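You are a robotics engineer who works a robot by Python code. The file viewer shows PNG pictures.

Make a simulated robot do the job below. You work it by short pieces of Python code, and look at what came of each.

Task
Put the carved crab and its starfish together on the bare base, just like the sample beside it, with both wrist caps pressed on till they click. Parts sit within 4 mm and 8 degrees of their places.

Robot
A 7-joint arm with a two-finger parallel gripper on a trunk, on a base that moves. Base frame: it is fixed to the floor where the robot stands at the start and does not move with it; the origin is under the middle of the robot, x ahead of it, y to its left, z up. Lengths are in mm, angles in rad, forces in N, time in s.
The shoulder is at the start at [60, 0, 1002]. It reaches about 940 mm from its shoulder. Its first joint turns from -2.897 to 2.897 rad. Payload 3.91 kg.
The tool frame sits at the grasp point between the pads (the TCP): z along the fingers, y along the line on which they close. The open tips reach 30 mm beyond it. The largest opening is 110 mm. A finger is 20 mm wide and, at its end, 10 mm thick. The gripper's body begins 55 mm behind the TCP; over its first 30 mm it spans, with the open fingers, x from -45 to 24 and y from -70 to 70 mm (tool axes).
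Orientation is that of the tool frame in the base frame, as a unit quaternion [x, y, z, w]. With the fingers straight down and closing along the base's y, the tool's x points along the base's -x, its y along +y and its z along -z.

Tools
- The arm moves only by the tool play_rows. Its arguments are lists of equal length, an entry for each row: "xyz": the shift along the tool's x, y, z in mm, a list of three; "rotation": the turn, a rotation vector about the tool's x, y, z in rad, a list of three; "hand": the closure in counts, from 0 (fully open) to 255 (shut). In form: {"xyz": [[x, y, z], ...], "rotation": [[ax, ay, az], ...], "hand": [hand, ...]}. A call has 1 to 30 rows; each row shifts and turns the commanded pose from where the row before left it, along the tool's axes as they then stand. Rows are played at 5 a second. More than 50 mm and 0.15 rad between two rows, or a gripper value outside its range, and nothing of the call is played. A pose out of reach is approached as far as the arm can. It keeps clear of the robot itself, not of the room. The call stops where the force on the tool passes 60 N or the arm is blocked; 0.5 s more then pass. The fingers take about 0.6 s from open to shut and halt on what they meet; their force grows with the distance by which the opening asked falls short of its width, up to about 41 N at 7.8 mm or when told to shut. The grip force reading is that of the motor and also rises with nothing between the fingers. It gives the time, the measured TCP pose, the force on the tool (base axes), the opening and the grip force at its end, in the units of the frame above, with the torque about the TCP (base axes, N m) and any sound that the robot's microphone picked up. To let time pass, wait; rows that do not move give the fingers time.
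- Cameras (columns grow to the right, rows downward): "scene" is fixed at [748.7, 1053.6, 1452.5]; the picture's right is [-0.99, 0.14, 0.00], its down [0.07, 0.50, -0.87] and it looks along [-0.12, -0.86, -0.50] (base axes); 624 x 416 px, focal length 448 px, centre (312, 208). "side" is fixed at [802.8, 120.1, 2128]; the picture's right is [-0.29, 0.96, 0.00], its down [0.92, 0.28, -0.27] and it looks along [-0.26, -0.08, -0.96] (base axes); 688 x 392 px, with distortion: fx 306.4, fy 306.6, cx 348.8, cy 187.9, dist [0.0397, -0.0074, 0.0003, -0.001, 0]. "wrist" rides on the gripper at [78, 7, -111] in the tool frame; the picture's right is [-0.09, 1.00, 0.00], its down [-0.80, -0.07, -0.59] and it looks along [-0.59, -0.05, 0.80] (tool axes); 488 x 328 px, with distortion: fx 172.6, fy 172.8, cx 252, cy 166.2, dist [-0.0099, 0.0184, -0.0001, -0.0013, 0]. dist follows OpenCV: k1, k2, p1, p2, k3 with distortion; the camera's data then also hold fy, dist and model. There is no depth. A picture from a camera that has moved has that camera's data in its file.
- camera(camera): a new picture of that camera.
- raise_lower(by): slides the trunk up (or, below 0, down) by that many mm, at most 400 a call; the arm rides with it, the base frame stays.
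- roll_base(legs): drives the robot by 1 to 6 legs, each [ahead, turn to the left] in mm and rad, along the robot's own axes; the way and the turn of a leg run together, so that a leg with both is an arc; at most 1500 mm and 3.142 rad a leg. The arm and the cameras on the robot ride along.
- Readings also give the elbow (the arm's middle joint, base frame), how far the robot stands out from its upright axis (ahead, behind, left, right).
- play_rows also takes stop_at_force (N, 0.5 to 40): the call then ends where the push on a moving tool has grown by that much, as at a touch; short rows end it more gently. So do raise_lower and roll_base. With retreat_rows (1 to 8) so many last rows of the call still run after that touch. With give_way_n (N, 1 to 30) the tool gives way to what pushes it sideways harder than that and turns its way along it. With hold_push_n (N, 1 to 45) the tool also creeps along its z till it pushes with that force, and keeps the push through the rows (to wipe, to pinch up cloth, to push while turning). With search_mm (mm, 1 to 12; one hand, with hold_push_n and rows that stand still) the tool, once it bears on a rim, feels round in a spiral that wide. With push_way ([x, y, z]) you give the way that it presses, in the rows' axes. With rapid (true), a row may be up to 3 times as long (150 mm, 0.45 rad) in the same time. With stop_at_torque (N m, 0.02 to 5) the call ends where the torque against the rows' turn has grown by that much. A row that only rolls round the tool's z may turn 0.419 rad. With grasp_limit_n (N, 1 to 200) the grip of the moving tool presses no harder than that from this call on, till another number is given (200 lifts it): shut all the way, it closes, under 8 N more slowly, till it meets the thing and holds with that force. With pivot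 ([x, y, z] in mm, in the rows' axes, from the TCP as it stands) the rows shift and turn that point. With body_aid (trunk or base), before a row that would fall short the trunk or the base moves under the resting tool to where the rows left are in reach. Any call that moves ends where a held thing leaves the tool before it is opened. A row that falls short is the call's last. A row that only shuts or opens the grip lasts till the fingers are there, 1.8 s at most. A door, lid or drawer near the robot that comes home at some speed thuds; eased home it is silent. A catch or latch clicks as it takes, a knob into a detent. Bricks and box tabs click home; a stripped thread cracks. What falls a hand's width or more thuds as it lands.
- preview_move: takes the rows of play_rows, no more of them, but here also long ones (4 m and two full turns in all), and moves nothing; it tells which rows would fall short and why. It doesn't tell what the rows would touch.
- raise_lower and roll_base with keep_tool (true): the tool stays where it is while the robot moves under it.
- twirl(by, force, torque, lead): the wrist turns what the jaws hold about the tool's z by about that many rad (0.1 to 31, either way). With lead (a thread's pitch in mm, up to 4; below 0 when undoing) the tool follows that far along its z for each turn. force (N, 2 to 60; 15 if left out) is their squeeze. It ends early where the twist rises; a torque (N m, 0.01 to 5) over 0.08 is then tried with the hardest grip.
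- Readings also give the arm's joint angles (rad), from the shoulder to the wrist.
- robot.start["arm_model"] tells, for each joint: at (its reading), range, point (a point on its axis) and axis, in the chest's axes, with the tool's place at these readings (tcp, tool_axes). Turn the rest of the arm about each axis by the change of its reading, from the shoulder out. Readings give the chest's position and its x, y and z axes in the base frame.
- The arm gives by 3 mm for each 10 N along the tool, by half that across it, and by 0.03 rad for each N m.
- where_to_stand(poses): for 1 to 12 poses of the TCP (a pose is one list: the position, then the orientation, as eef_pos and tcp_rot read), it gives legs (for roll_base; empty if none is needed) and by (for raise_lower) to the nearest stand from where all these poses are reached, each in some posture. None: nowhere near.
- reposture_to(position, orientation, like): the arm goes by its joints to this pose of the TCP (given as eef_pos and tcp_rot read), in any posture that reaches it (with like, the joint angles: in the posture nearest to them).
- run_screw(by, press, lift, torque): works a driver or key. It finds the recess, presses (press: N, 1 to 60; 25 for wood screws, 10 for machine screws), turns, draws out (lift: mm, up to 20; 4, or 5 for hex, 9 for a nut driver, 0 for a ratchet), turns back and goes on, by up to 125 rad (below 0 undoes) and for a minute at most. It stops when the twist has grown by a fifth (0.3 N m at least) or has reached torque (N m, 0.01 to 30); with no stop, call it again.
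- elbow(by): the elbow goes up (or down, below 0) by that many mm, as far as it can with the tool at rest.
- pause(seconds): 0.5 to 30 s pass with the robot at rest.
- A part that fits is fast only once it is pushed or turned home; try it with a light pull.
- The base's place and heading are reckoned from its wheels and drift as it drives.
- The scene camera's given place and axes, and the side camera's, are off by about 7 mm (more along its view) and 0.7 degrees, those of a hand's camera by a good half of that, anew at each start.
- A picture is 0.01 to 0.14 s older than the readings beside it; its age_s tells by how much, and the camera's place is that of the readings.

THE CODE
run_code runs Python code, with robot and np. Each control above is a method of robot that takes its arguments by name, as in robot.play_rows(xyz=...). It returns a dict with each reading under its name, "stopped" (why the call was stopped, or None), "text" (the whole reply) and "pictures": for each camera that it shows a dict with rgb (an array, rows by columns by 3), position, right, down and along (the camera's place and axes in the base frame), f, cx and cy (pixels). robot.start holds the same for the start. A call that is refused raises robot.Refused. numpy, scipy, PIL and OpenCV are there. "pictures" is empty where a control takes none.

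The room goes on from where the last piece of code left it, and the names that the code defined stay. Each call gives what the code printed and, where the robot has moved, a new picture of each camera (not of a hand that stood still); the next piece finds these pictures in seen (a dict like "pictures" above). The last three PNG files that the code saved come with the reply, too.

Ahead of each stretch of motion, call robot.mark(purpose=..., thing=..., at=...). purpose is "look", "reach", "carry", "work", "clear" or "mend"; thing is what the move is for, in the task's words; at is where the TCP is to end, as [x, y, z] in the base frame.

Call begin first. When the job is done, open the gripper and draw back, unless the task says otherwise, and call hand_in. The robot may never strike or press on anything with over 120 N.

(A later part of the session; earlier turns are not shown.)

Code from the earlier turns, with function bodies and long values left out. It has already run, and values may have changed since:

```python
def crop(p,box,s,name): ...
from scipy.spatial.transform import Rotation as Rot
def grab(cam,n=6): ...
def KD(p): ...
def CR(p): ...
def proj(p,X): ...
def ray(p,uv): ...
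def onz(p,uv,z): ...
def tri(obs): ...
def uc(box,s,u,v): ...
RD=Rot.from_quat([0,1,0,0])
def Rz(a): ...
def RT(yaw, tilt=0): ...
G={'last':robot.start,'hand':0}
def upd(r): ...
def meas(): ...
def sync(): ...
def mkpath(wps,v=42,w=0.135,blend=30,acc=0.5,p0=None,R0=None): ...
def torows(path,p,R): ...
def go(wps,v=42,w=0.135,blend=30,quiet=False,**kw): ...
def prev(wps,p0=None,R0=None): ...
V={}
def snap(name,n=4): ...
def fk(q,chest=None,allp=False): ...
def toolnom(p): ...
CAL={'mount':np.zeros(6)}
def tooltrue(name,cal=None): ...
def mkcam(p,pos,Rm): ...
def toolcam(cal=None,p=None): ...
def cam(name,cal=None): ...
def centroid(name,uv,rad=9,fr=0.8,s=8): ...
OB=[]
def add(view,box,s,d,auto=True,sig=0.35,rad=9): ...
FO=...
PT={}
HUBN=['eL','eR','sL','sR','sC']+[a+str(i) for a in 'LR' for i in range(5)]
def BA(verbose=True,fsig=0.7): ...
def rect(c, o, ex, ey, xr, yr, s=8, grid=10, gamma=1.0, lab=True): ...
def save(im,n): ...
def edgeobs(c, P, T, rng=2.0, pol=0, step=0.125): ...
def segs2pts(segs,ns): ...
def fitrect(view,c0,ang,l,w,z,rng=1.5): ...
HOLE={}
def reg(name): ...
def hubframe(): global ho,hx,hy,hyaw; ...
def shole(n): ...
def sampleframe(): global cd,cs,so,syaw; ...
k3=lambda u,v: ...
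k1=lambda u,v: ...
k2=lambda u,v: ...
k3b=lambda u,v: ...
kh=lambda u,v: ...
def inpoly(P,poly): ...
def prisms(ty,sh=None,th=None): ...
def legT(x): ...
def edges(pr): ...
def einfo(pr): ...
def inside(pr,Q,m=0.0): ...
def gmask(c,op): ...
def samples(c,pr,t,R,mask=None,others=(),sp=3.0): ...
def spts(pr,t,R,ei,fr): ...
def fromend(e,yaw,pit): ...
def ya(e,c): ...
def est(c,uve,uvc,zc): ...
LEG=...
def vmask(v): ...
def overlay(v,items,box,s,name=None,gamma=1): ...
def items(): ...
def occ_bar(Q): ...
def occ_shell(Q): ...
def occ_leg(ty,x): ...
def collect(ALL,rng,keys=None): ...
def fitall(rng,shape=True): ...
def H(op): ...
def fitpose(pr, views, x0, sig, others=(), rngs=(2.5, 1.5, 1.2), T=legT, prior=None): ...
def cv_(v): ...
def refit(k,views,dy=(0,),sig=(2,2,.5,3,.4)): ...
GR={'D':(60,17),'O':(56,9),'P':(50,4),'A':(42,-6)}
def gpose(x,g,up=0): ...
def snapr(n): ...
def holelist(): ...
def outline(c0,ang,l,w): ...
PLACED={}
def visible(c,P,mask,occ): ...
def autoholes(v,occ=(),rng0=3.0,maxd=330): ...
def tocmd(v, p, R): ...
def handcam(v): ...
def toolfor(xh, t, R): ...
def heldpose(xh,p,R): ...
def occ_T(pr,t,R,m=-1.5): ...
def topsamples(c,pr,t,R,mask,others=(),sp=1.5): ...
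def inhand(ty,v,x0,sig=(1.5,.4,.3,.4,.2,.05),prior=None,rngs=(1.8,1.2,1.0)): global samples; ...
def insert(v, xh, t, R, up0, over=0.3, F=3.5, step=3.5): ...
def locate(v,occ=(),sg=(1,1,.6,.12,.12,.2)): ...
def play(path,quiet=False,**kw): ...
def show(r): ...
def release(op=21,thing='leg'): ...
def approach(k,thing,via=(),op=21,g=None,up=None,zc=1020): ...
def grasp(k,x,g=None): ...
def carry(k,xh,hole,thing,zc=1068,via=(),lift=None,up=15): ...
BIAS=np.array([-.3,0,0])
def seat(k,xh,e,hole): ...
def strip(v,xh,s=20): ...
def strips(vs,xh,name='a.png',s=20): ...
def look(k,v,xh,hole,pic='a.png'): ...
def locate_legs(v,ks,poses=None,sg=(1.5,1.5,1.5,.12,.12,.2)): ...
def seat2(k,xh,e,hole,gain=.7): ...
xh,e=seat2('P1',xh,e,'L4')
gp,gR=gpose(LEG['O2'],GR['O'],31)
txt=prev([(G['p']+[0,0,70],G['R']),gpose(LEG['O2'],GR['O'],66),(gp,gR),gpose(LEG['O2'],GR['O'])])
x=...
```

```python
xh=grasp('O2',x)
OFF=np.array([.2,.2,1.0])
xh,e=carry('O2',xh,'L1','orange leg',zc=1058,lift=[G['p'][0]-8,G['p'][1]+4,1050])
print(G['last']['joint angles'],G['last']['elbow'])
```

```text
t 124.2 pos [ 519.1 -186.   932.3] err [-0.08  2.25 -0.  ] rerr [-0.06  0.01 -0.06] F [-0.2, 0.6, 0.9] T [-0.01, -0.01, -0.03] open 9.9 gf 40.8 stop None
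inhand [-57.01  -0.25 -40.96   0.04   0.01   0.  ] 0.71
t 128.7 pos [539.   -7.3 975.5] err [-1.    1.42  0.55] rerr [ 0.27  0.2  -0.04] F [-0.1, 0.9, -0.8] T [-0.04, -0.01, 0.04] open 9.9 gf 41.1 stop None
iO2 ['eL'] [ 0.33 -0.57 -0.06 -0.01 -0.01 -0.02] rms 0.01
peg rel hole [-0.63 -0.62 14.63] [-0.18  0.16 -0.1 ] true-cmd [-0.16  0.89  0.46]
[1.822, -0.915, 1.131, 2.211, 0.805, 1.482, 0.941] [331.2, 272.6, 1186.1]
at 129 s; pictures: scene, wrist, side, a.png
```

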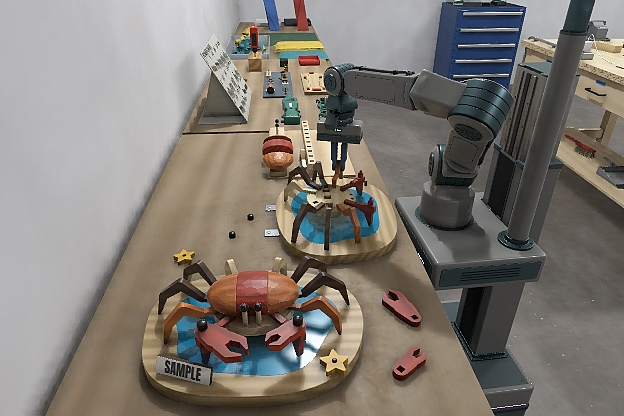

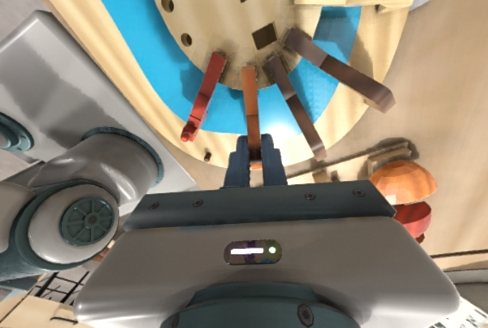

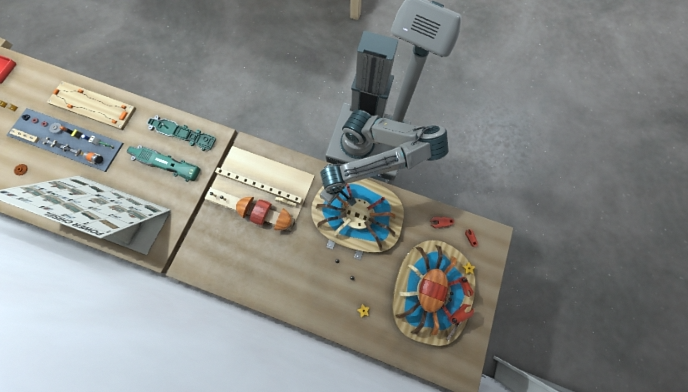

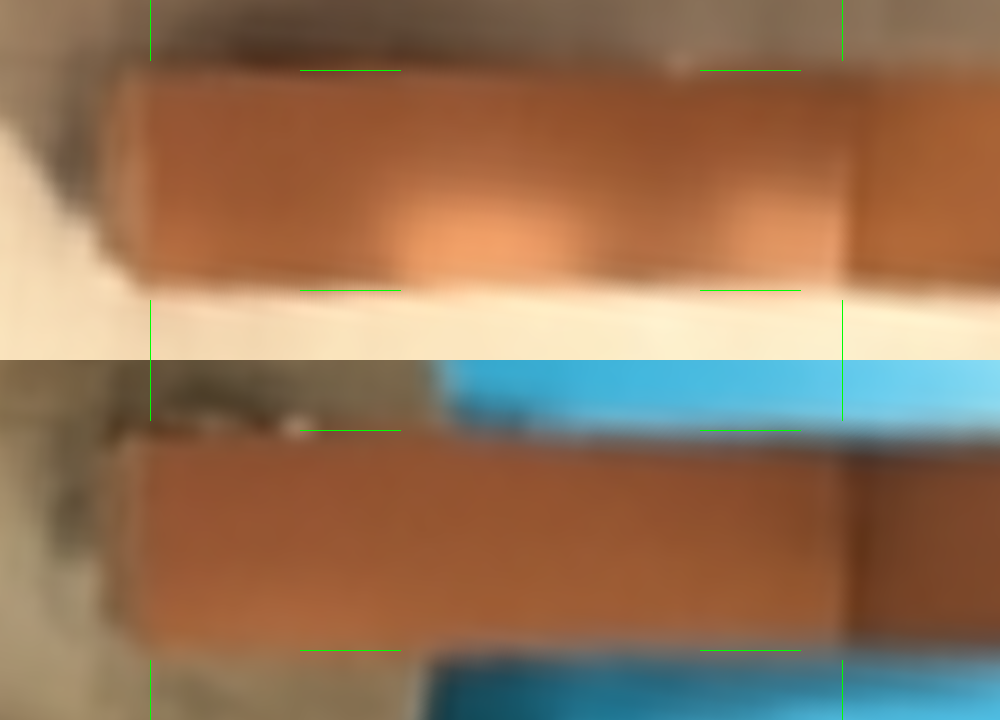

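```python
v='iO2'; t,R=heldpose(xh,*tooltrue(v))
overlay(v,[(prisms('O'),t,R)]+[(prisms(k[0]),*legT(y)) for k,y in PLACED.items()]+[outline(*h)[0] for h in holelist().values()],(160,0,330,130),8,'a.png',gamma=.7);
```

```text
at 129 s; pictures: a.png
```

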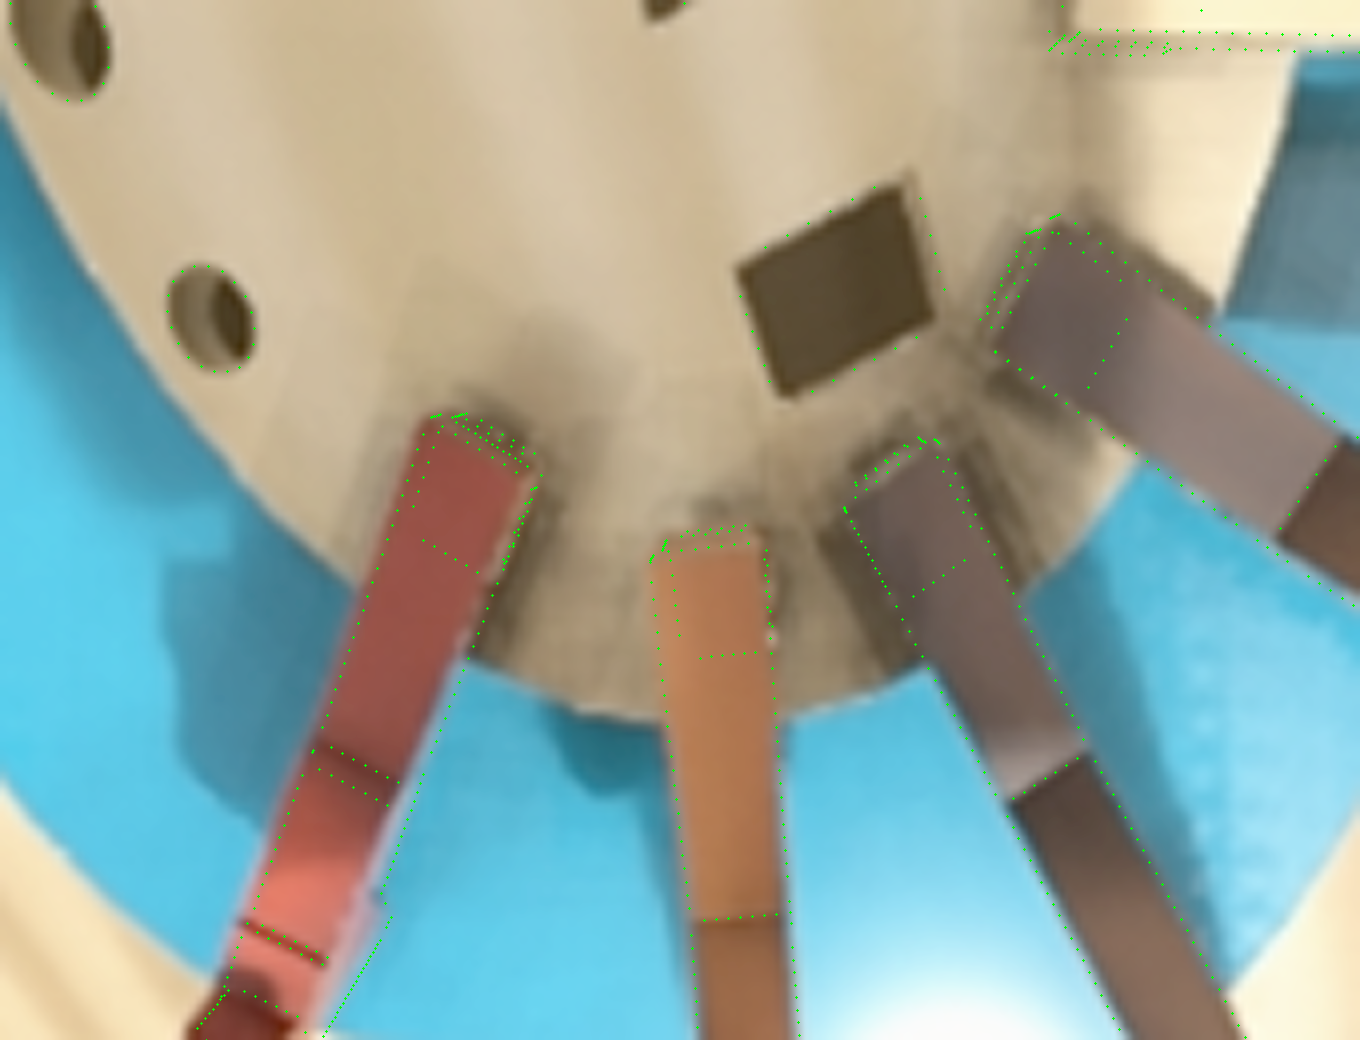

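```python
xh,e=seat2('O2',xh,e,'L1')
```

```text
t 130.3 pos [538.5  -7.2 960.2] err [-1.83  1.78  0.31] rerr [ 0.49  0.31 -0.14] F [0.3, 0.0, 2.6] T [-0.1, -0.01, 0.02] open 9.9 gf 41.2 stop None
left to seat [-1.83  1.78 -0.29]
kO2 ['eL'] [ 0.63 -0.87 -0.11 -0.02 -0.01 -0.03] rms 0.02
peg rel hole [-0.27 -0.11 -0.61] [-0.19  0.11 -0.05] true-cmd [-0.08  0.63  0.34]
at 130 s; pictures: scene, wrist, side, b.png
```

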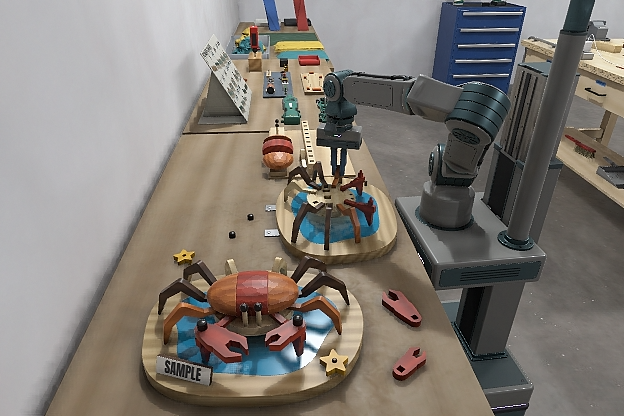

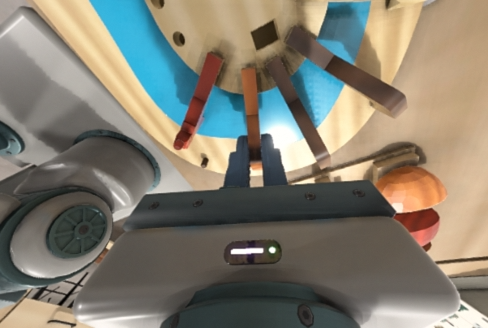

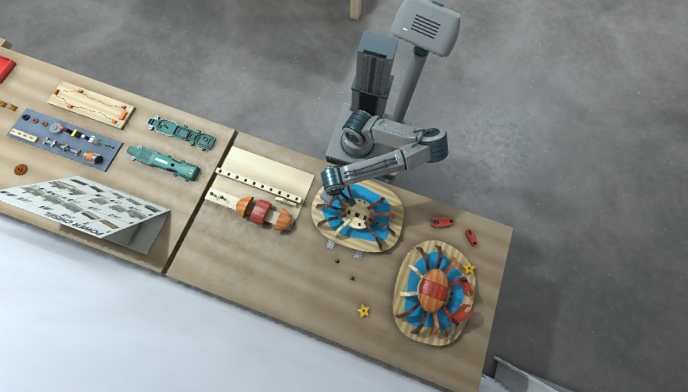

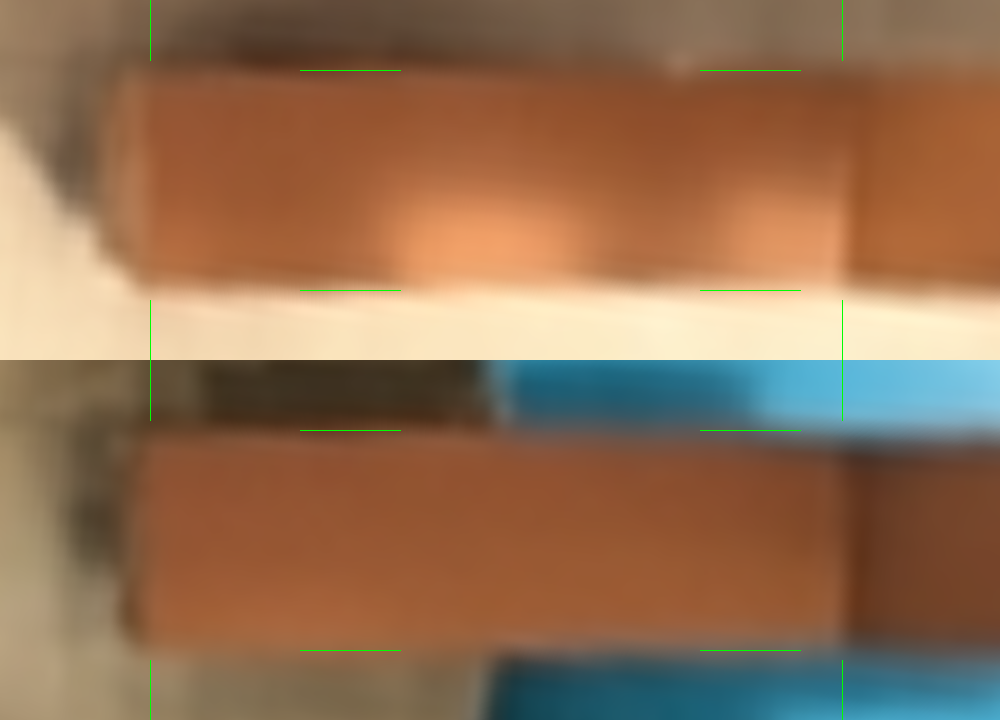

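```python
PLACED['O2']=np.r_[HOLE['L1'][0],HOLE['L1'][1],0]
def gpose(x,g,up=0):
    t,R=legT(x); rel=g[2] if len(g)>2 else 0; RF=R*Rot.from_euler('y',rel,degrees=True)
    return t+R.apply([g[0],0,g[1]])+RF.apply([0,0,30+up]),RF*RD
def xh_nom(g):
    p,R=gpose(np.zeros(5),g); RF=R*RD.inv(); return np.r_[RF.inv().apply(-p),0,g[2] if len(g)>2 else 0,0]
def grasp(k,x,g=None):
    g=GR[k[0]] if g is None else g
    cp,cR=tocmd('g'+k,*gpose(x,g))
    play(mkpath([(cp,cR)],v=20)+[(cp,cR,255)])
    v=snapr('h'+k); xh,sc=inhand(k[0],v,xh_nom(g)); print('inhand',xh,round(sc,2),xh_nom(g))
    LEG.pop(k); return xh
GR['P']=(52.5,12,12)
gp,gR=gpose(LEG['P2'],GR['P']); print(gp,gR.apply([[10,0,30],[-10,0,30]])+gp)
txt=prev([(G['p']+[0,0,70],G['R']),gpose(LEG['P2'],GR['P'],66),(gp,gR)]); print(txt)
if txt.startswith('every'):
    release(21,'orange leg')
    x=approach('P2','pale leg',zc=1022,up=25)
    print(G['last']['joint angles'],G['last']['elbow'])
```

```text
[ 611.45 -209.24  936.79] [[ 611.4  -202.03  906.  ]
 [ 611.54 -221.94  907.83]]
every row is in reach
t 133.2 pos [ 610.5 -205.9  961.9] err [-0.94  1.06  0.21] rerr [ 0.37 -0.14  0.11] F [-0.3, -0.5, -0.3] T [0.0, -0.01, 0.0] open 20.0 gf 0.1 stop None
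P2 [ 611.16 -165.4   879.9   -89.61   17.24] -> [ 610.52 -164.44  879.98  -90.     17.27] 0.65
[2.512, -0.698, 1.602, 1.904, 0.695, 1.22, 0.433] [444.0, 113.9, 1233.1]
at 133 s; pictures: scene, wrist, side, a.png
```

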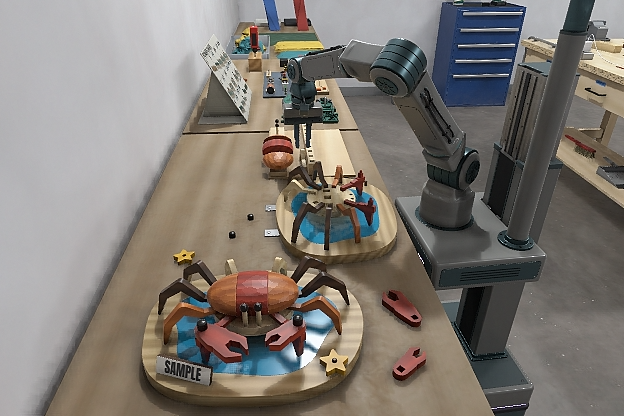

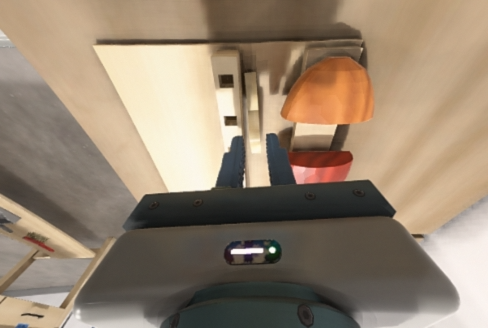

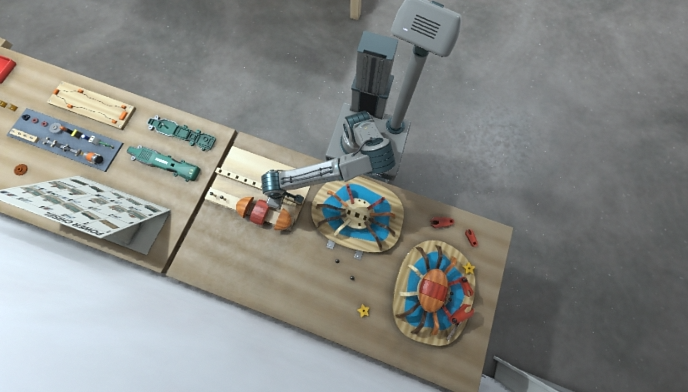

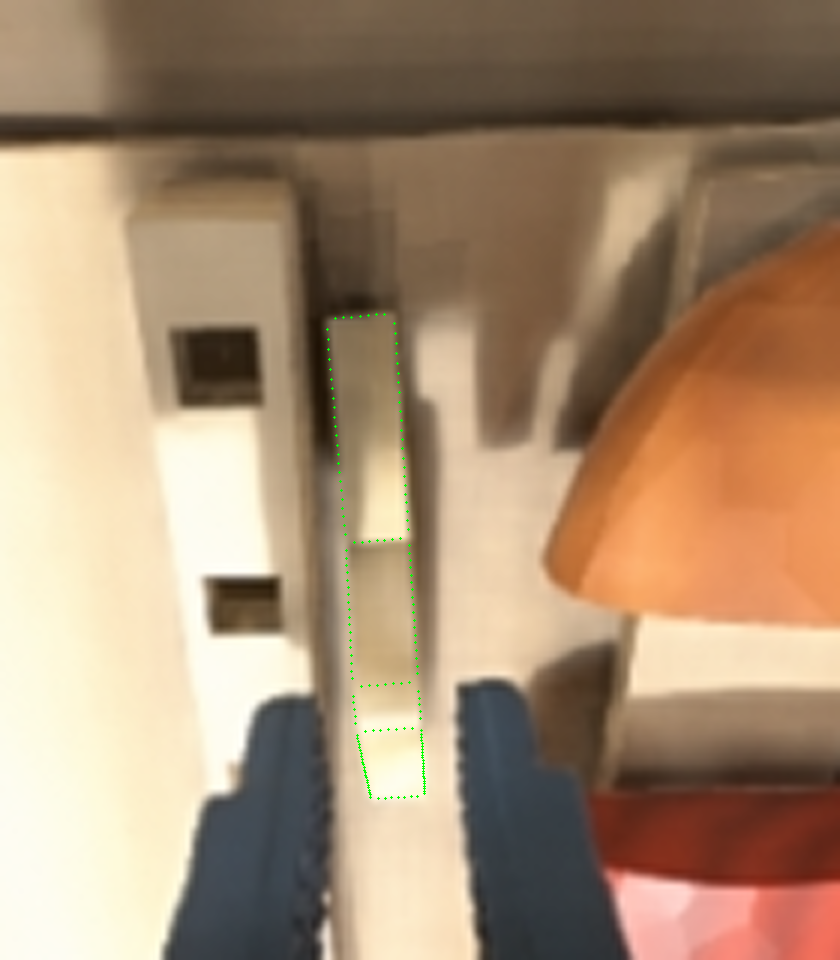

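```python
locate('gP2',[occ_leg('P',x)]); x,sc=refit('P2',['gP2'],sig=(2,2,.3,2,.2)); print(x,sc)
xh=grasp('P2',x)
OFF=np.array([-.6,.5,1.0])
xh,e=carry('P2',xh,'R4','pale leg',zc=1066)
print(G['last']['joint angles'],G['last']['elbow'])
```

```text
code23:18: RuntimeWarning: invalid value encountered in cast
  if mask is not None: ok&=mask[np.clip(uv[:,1].round().astype(int),0,h-1),np.clip(uv[:,0].round().astype(int),0,w-1)]==0
gP2 ['b0', 'b1'] [ 0.59 -0.5  -0.25  0.   -0.01  0.02] rms 0.11
[ 611.12 -164.83  879.97  -89.98   17.27] 0.6609587358790441
t 134.6 pos [ 610.4 -208.2  935.4] err [-0.43  0.96 -1.72] rerr [0.29 0.33 0.06] F [-0.6, -0.3, 1.9] T [-0.02, 0.03, 0.0] open 10.2 gf 41.0 stop None
inhand [-48.08   0.02 -52.55  -0.22  12.01   0.  ] 0.74 [-48.86   0.   -52.65   0.    12.     0.  ]
t 139.8 pos [672.7 139.1 975. ] err [-1.13  0.89 -0.4 ] rerr [ 0.47 -0.01 -0.3 ] F [0.5, -0.2, 0.1] T [-0.01, -0.01, -0.04] open 10.1 gf 41.0 stop None
iP2 ['sL', 'sR', 'sC'] [-0.85 -0.25  0.12 -0.01  0.02 -0.09] rms 0.09
peg rel hole [-0.37  0.67 13.9 ] [ 0.38 -0.19 -0.33] true-cmd [-1.09  0.37  0.08]
[2.091, -0.611, 2.035, 1.599, 0.466, 1.47, -0.504] [366.8, 183.7, 1244.9]
at 140 s; pictures: scene, wrist, side, a.png
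```

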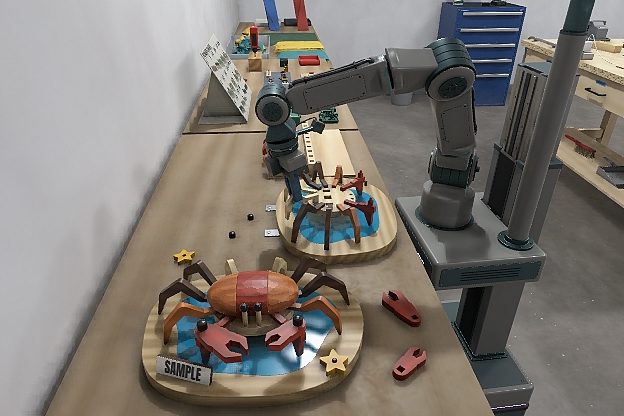

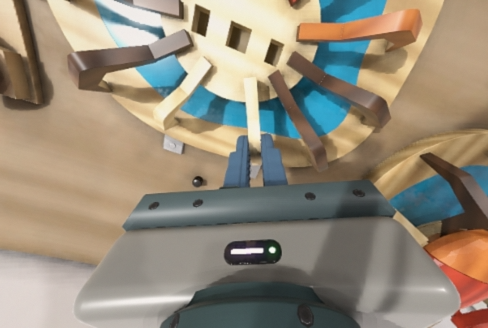

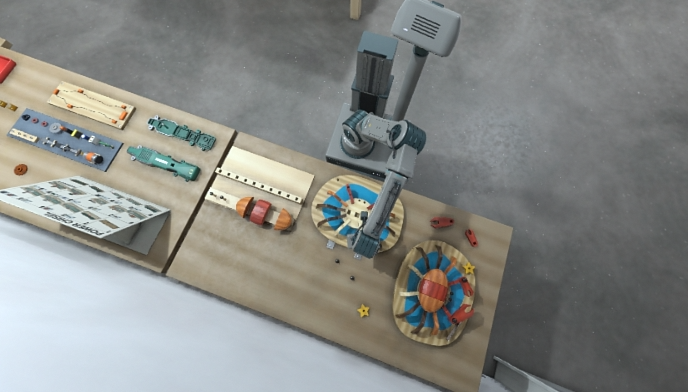

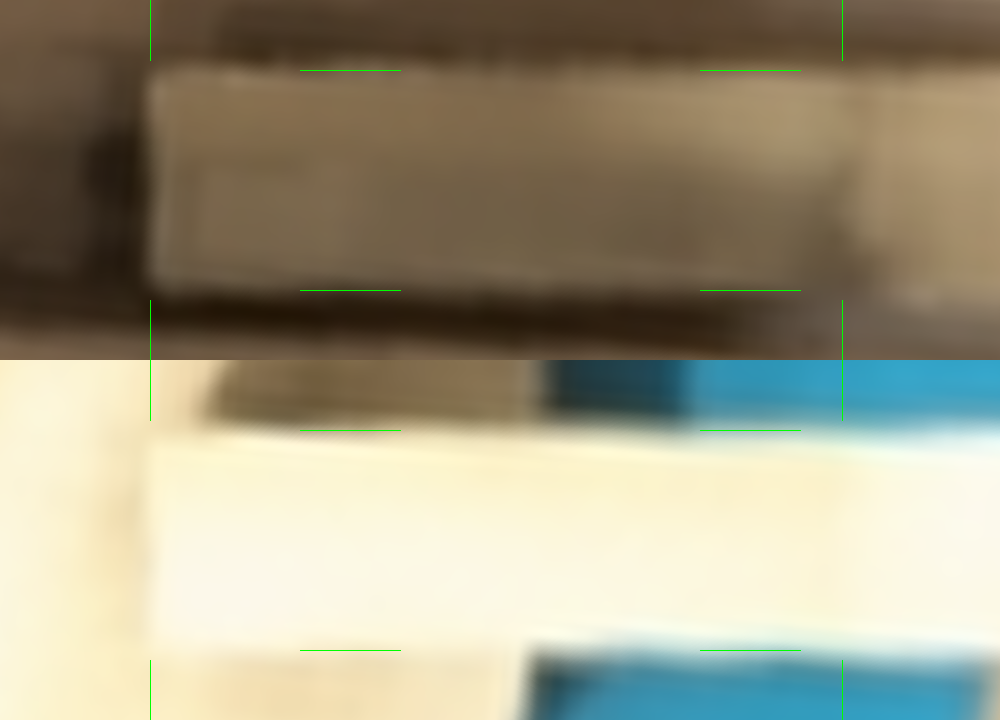

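```python
xh,e=seat2('P2',xh,e,'R4')
```

```text
t 141.9 pos [672.8 139.  961.9] err [-1.15  0.59 -0.  ] rerr [ 0.17  0.29 -0.21] F [-1.0, -0.2, 0.7] T [-0.03, -0.02, -0.02] open 10.1 gf 41.0 stop stopped in row 6: the force on the tool changed by as much as was asked; the commanded pos
left to seat [-1.15  0.59  0.59]
kP2 ['sR', 'sC'] [-0.34 -0.1   0.14 -0.01  0.01 -0.11] rms 0.09
peg rel hole [-0.37 -0.1   1.01] [-0.07  0.32  0.04] true-cmd [-0.85  0.24  0.18]
at 142 s; pictures: scene, wrist, side, b.png
```

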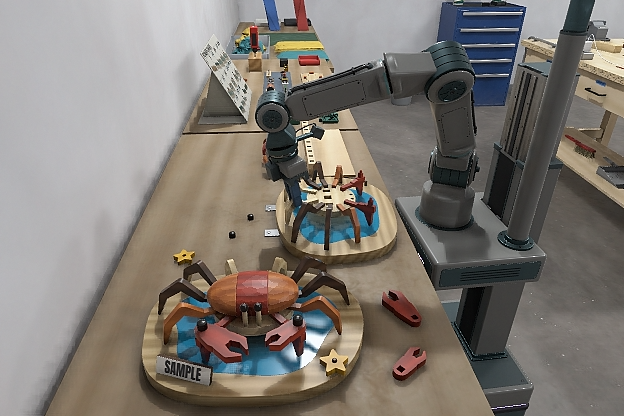

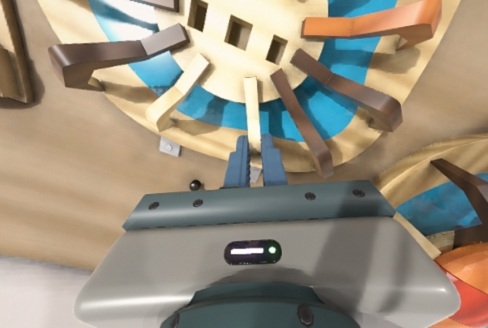

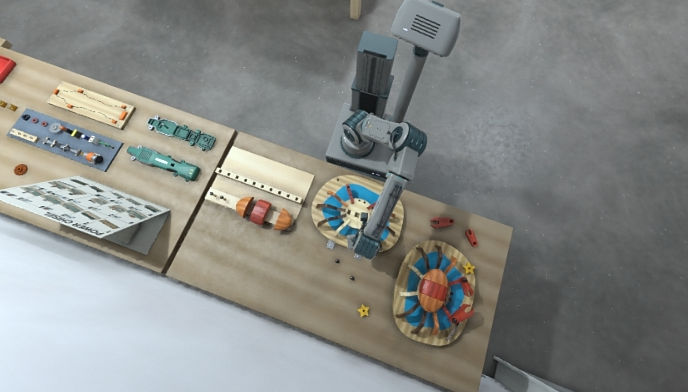

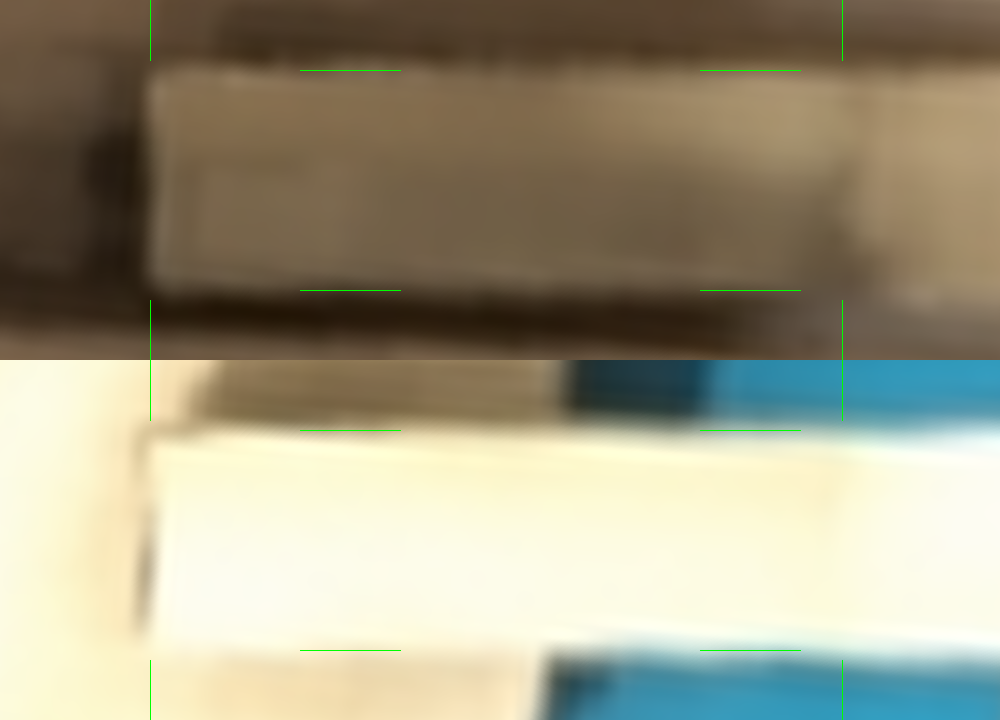

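```python
PLACED['P2']=np.r_[HOLE['R4'][0],HOLE['R4'][1],0]
locate('gP1',[occ_leg('P',np.r_[499,-292.8,879.2,-96.5,18])]); locate('hP1',[occ_leg('P',np.r_[499,-292.8,879.2,-96.5,18])]); locate('hP2',[occ_leg('P',np.r_[611,-164.8,880,-90,17.3])]); locate('gO1'); locate('gA1'); locate('hD4')
crop(V['hP2'],(255,10,425,190),6,'a.png'); crop(V['hP1'],(340,0,488,200),6,'b.png'); crop(V['iP1'],(0,170,170,290),8,'c.png')
```

```text
gP1 ['b3', 'b4', 'b5', 'b6', 'b7'] [ 0.23 -0.14  0.23  0.   -0.02  0.02] rms 0.06
hP1 ['b3', 'b4', 'b5', 'b6'] [ 0.13  0.4  -0.04  0.    0.    0.04] rms 0.04
hP2 ['b0'] [-0.27  0.11  0.01  0.    0.    0.01] rms 0.01
gO1 ['b6', 'b7', 'b8', 'b9'] [-0.16 -2.37 -0.09  0.    0.01 -0.02] rms 0.06
gA1 ['b8', 'b9'] [-0.8  -1.96 -1.05 -0.03  0.08 -0.07] rms 0.07
hD4 ['b6', 'b7', 'b8'] [ 0.22 -1.63  0.18 -0.02  0.   -0.09] rms 0.09
at 142 s; pictures: a.png, b.png, c.png
```

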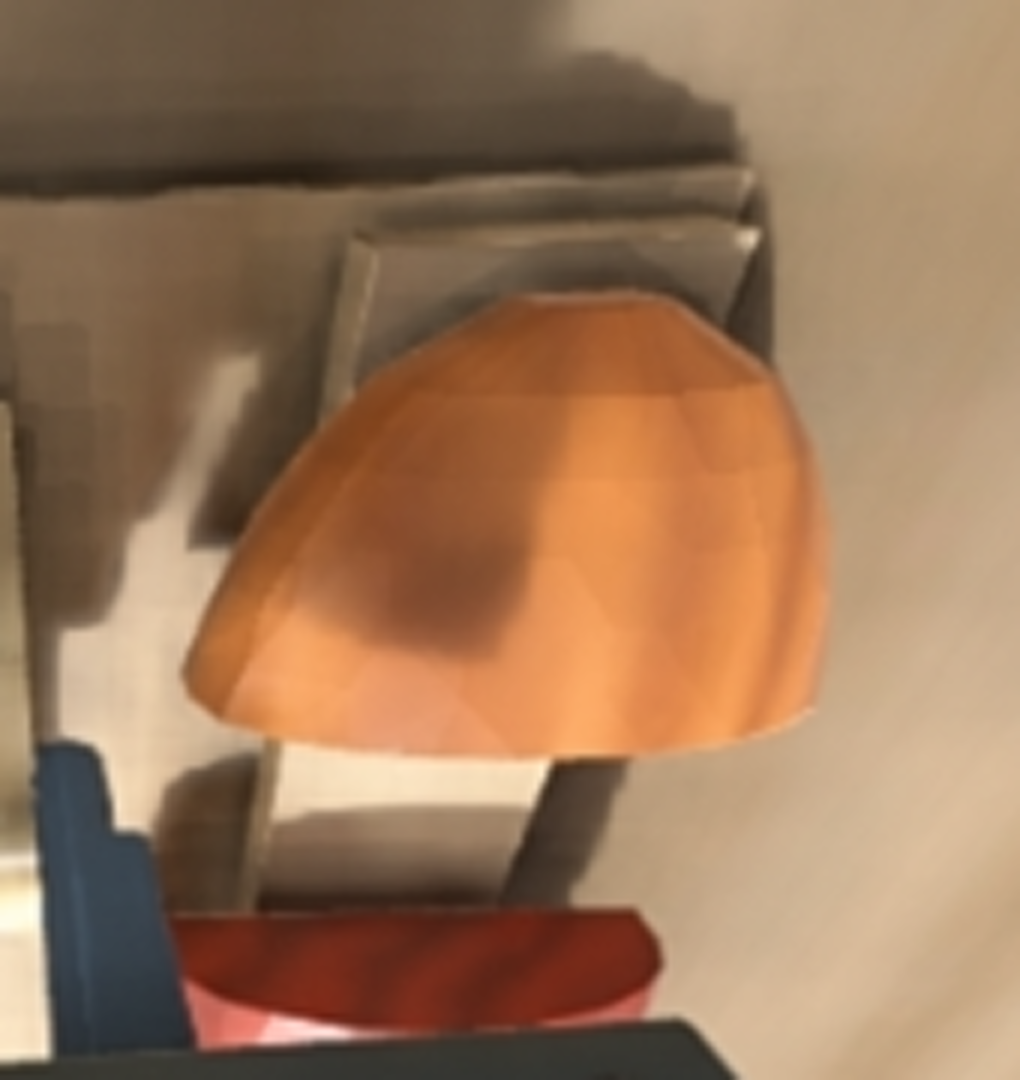

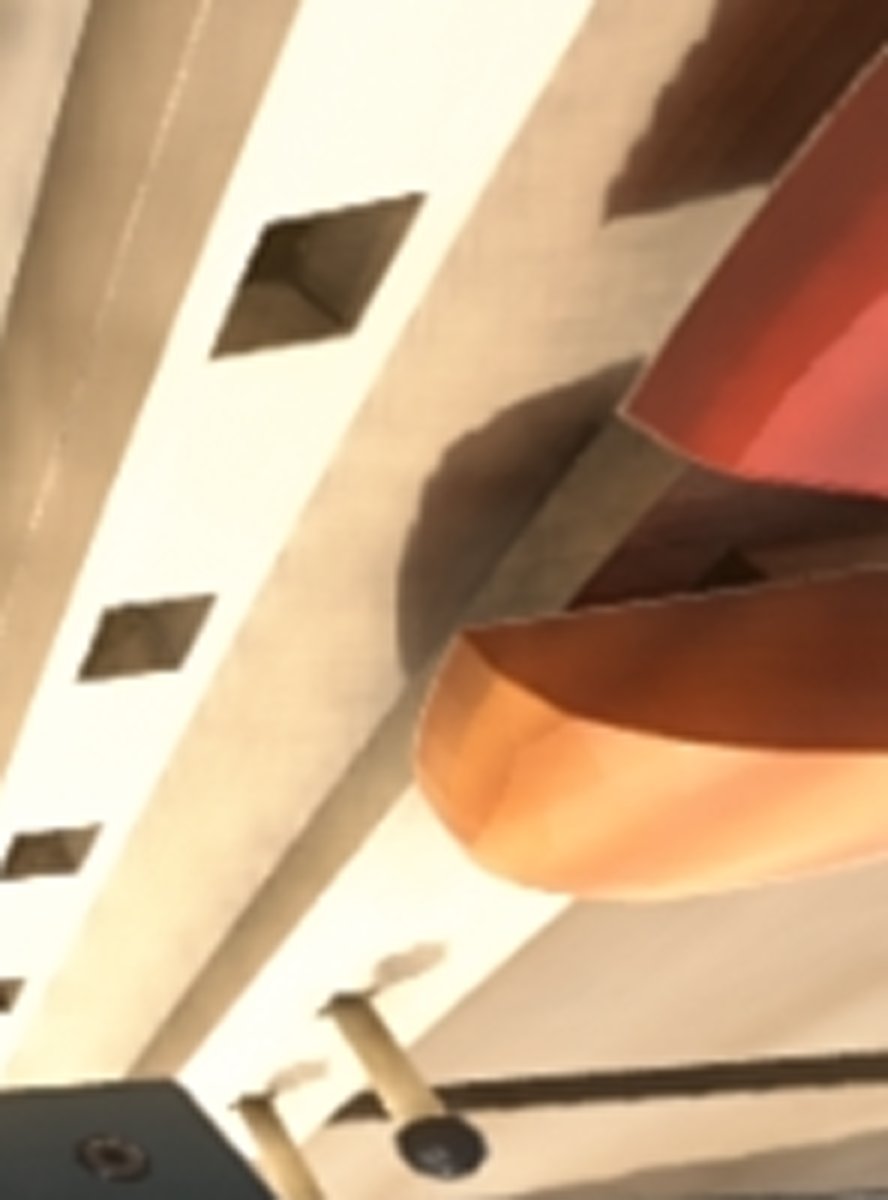

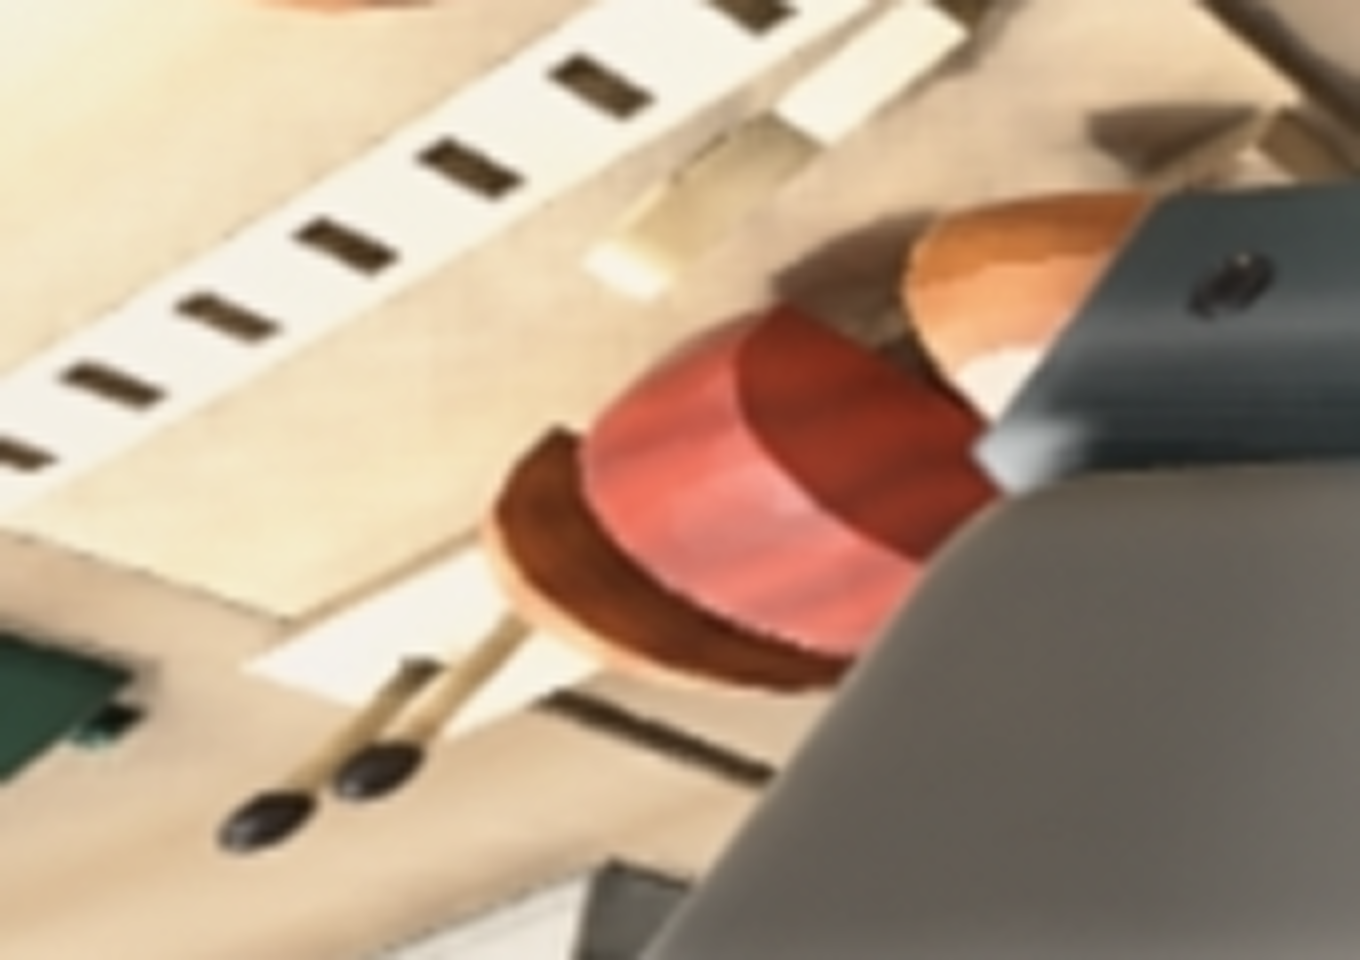

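```python
from scipy.sparse import lil_matrix
def BA2(fsig=1.0):
    from collections import Counter
    cnt=Counter(o[1] for o in OB); names=sorted(k for k in cnt if cnt[k]>=2)
    for n in names:
        if n not in PT: PT[n]=tri([(cam(o[0]),o[2]) for o in OB if o[1]==n])[0]
    byv={}
    for o in OB:
        if o[1] in names: byv.setdefault(o[0],[]).append(o)
    keys=['mount']+sorted(byv); ki={k:i for i,k in enumerate(keys)}; ni={n:i for i,n in enumerate(names)}; nk=6*len(keys)
    x=np.r_[np.concatenate([CAL.get(k,np.zeros(6)) for k in keys]),np.concatenate([PT[n] for n in names])]
    def blk(v,x):
        cal={'mount':x[:6],v:x[6*ki[v]:6*ki[v]+6]}; os_=byv[v]; X=x[nk:].reshape(-1,3)[[ni[o[1]] for o in os_]]
        return ((proj(cam(v,cal),X)-np.array([o[2] for o in os_]))/np.array([o[3] for o in os_])[:,None]).ravel()
    def fing(x): return (proj(toolcam({'mount':x[:6]}),[f[0] for f in FO])-np.array([f[1] for f in FO])).ravel()/fsig
    sg=np.concatenate([[2.5]*3+[.35]*3 if k=='mount' else ([6]*3+[.6]*3 if k in('scene','side') else [.7]*3+[.1]*3) for k in keys])
    for it in range(4):
        Hh=np.zeros((len(x),len(x))); g=np.zeros(len(x)); Hh[np.arange(nk),np.arange(nk)]+=1/sg**2; g[:nk]+=x[:nk]/sg**2
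        def acc(fn,idx):
            r=fn(x); J=np.zeros((len(r),len(idx)))
            for j,i in enumerate(idx):
                y=x.copy(); y[i]+=1e-3; J[:,j]=(fn(y)-r)/1e-3
            w=1/np.sqrt(1+(r/2)**2); Hh[np.ix_(idx,idx)]+=J.T@(J*w[:,None]); g[idx]+=J.T@(r*w)
        for v in byv: acc(lambda y:blk(v,y),list(range(6))+list(range(6*ki[v],6*ki[v]+6))+sorted(set(nk+3*ni[o[1]]+j for o in byv[v] for j in range(3))))
        acc(fing,list(range(6)))
        for grp in (HUBN,[n for n in names if n[0]=='b' and n[1] in '0123456789a']):
            idx=[nk+3*ni[n]+2 for n in grp if n in ni]; acc(lambda y:(y[idx]-y[idx].mean())/.1,idx)
        x=x-np.linalg.solve(Hh+1e-6*np.eye(len(x)),g)
    for k in keys: CAL[k]=x[6*ki[k]:6*ki[k]+6]
    PT.update(dict(zip(names,x[nk:].reshape(-1,3))))
    print('mount',CAL['mount'],np.sqrt(np.diag(np.linalg.inv(Hh))[:6])); print({v:round(float(np.sqrt((blk(v,x)**2).mean())),1) for v in byv if np.sqrt((blk(v,x)**2).mean())>1})
BA2(); hubframe(); bo=(PT['b0']+PT['b9'])/2; byaw=ya(PT['b9'],PT['b0'])-90; print(bo,byaw)
for k,n in dict(D1='L2',D2='L3',D3='R3',D4='R2',O1='R1',A1='R0',A2='L0',P1='L4',O2='L1',P2='R4').items(): PLACED[k]=np.r_[HOLE[n][0],HOLE[n][1],0]
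O=lambda v,box,s,u,w:(cam(v),uc(box,s,u,w))
print('Lnear',*tri([O('gD2',(290,0),5,250,632),O('hP1',(340,0),6,465,632),O('iP1',(0,170),8,558,428)]))
print('Mnear',*tri([O('gD2',(290,0),5,325,265),O('iP1',(0,170),8,780,305)]))
print('eye2',*tri([O('hP1',(340,0),6,440,1146),O('iP1',(0,170),8,378,771),(cam('side'),uc((200,135),10,216,623))]))
print('eye1',*tri([O('r2',(100,0),4,328,636),O('iP1',(0,170),8,267,822),(cam('side'),uc((200,135),10,115,583))]))
print('eye2hole',*tri([O('hP1',(340,0),6,348,1002),(cam('gD2'),uc((290,0),5,325,858))]))
```

```text
mount [ 2.81 -1.61 -5.2   0.26  0.29  0.26] [0.34 0.2  0.57 0.05 0.11 0.04]
{}
hub [585.65  97.06 920.66] -3.5642697525728866
[ 579.1  -328.69  904.58] -3.5713980948808626
Lnear [ 632.82 -330.98  890.46] [array([ 0.1, -0. ]), array([0.1, 0.2]), array([-0. , -0.1])]
Mnear [ 637.19 -251.09  890.95] [array([-0.1,  0. ]), array([0., 0.])]
eye2 [ 672.22 -444.87  917.13] [array([0.2, 0.4]), array([ 0.4, -0.3]), array([ 0., -0.])]
eye1 [ 668.81 -489.41  917.86] [array([0.1, 0.1]), array([-0.2, -0.1]), array([-0.,  0.])]
eye2hole [ 669.62 -440.99  882.99] [array([-0.1,  0.4]), array([ 0. , -0.3])]
at 142 s; pictures: none, as the robot has not moved
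```

```python
bx=Rz(byaw).apply([1,0,0]); by_=Rz(byaw).apply([0,1,0]); b0=np.r_[bo[:2],0]
def rk(x,y,z): return b0+bx*x+by_*y+np.array([0,0,z])
Z=[0,0,1]
a=rect('gD2',rk(0,1.05,0),bx,Z,(45,160),(872,935),s=7,gamma=.7); b=rect('hP2',rk(0,81.07,0),bx,Z,(45,160),(872,935),s=7,gamma=.7)
c=rect('h1',rk(0,81.07,0),bx,Z,(45,160),(872,935),s=7,gamma=.7); d=rect('r2',rk(0,137,0),bx,Z,(45,160),(872,935),s=7,gamma=.7)
save(np.vstack([np.hstack([a,b]),np.hstack([c,d])]),'a.png')
save(rect('gP2',rk(0,0,891),bx,by_,(30,170),(60,210),s=7),'b.png')
print(onz(cam('r2'),uc((230,95),7,1090,143),890.7),onz(cam('r2'),uc((230,95),7,925,520),890.7))
for uv in [(1090,143),(925,520),(428,160),(560,158)]:
    p=onz(cam('r2'),uc((230,95),7,*uv),890.7)-b0; print(p@bx,p@by_)
```

```text
[ 641.1  -198.15  890.7 ] [ 734.5  -204.28  890.7 ]
53.746744535794925 134.14977668720266
147.3419798625672 133.84955396874508
52.97913150715669 2.986334997631609
53.36244380932662 29.43425562043058
at 142 s; pictures: a.png, b.png
```

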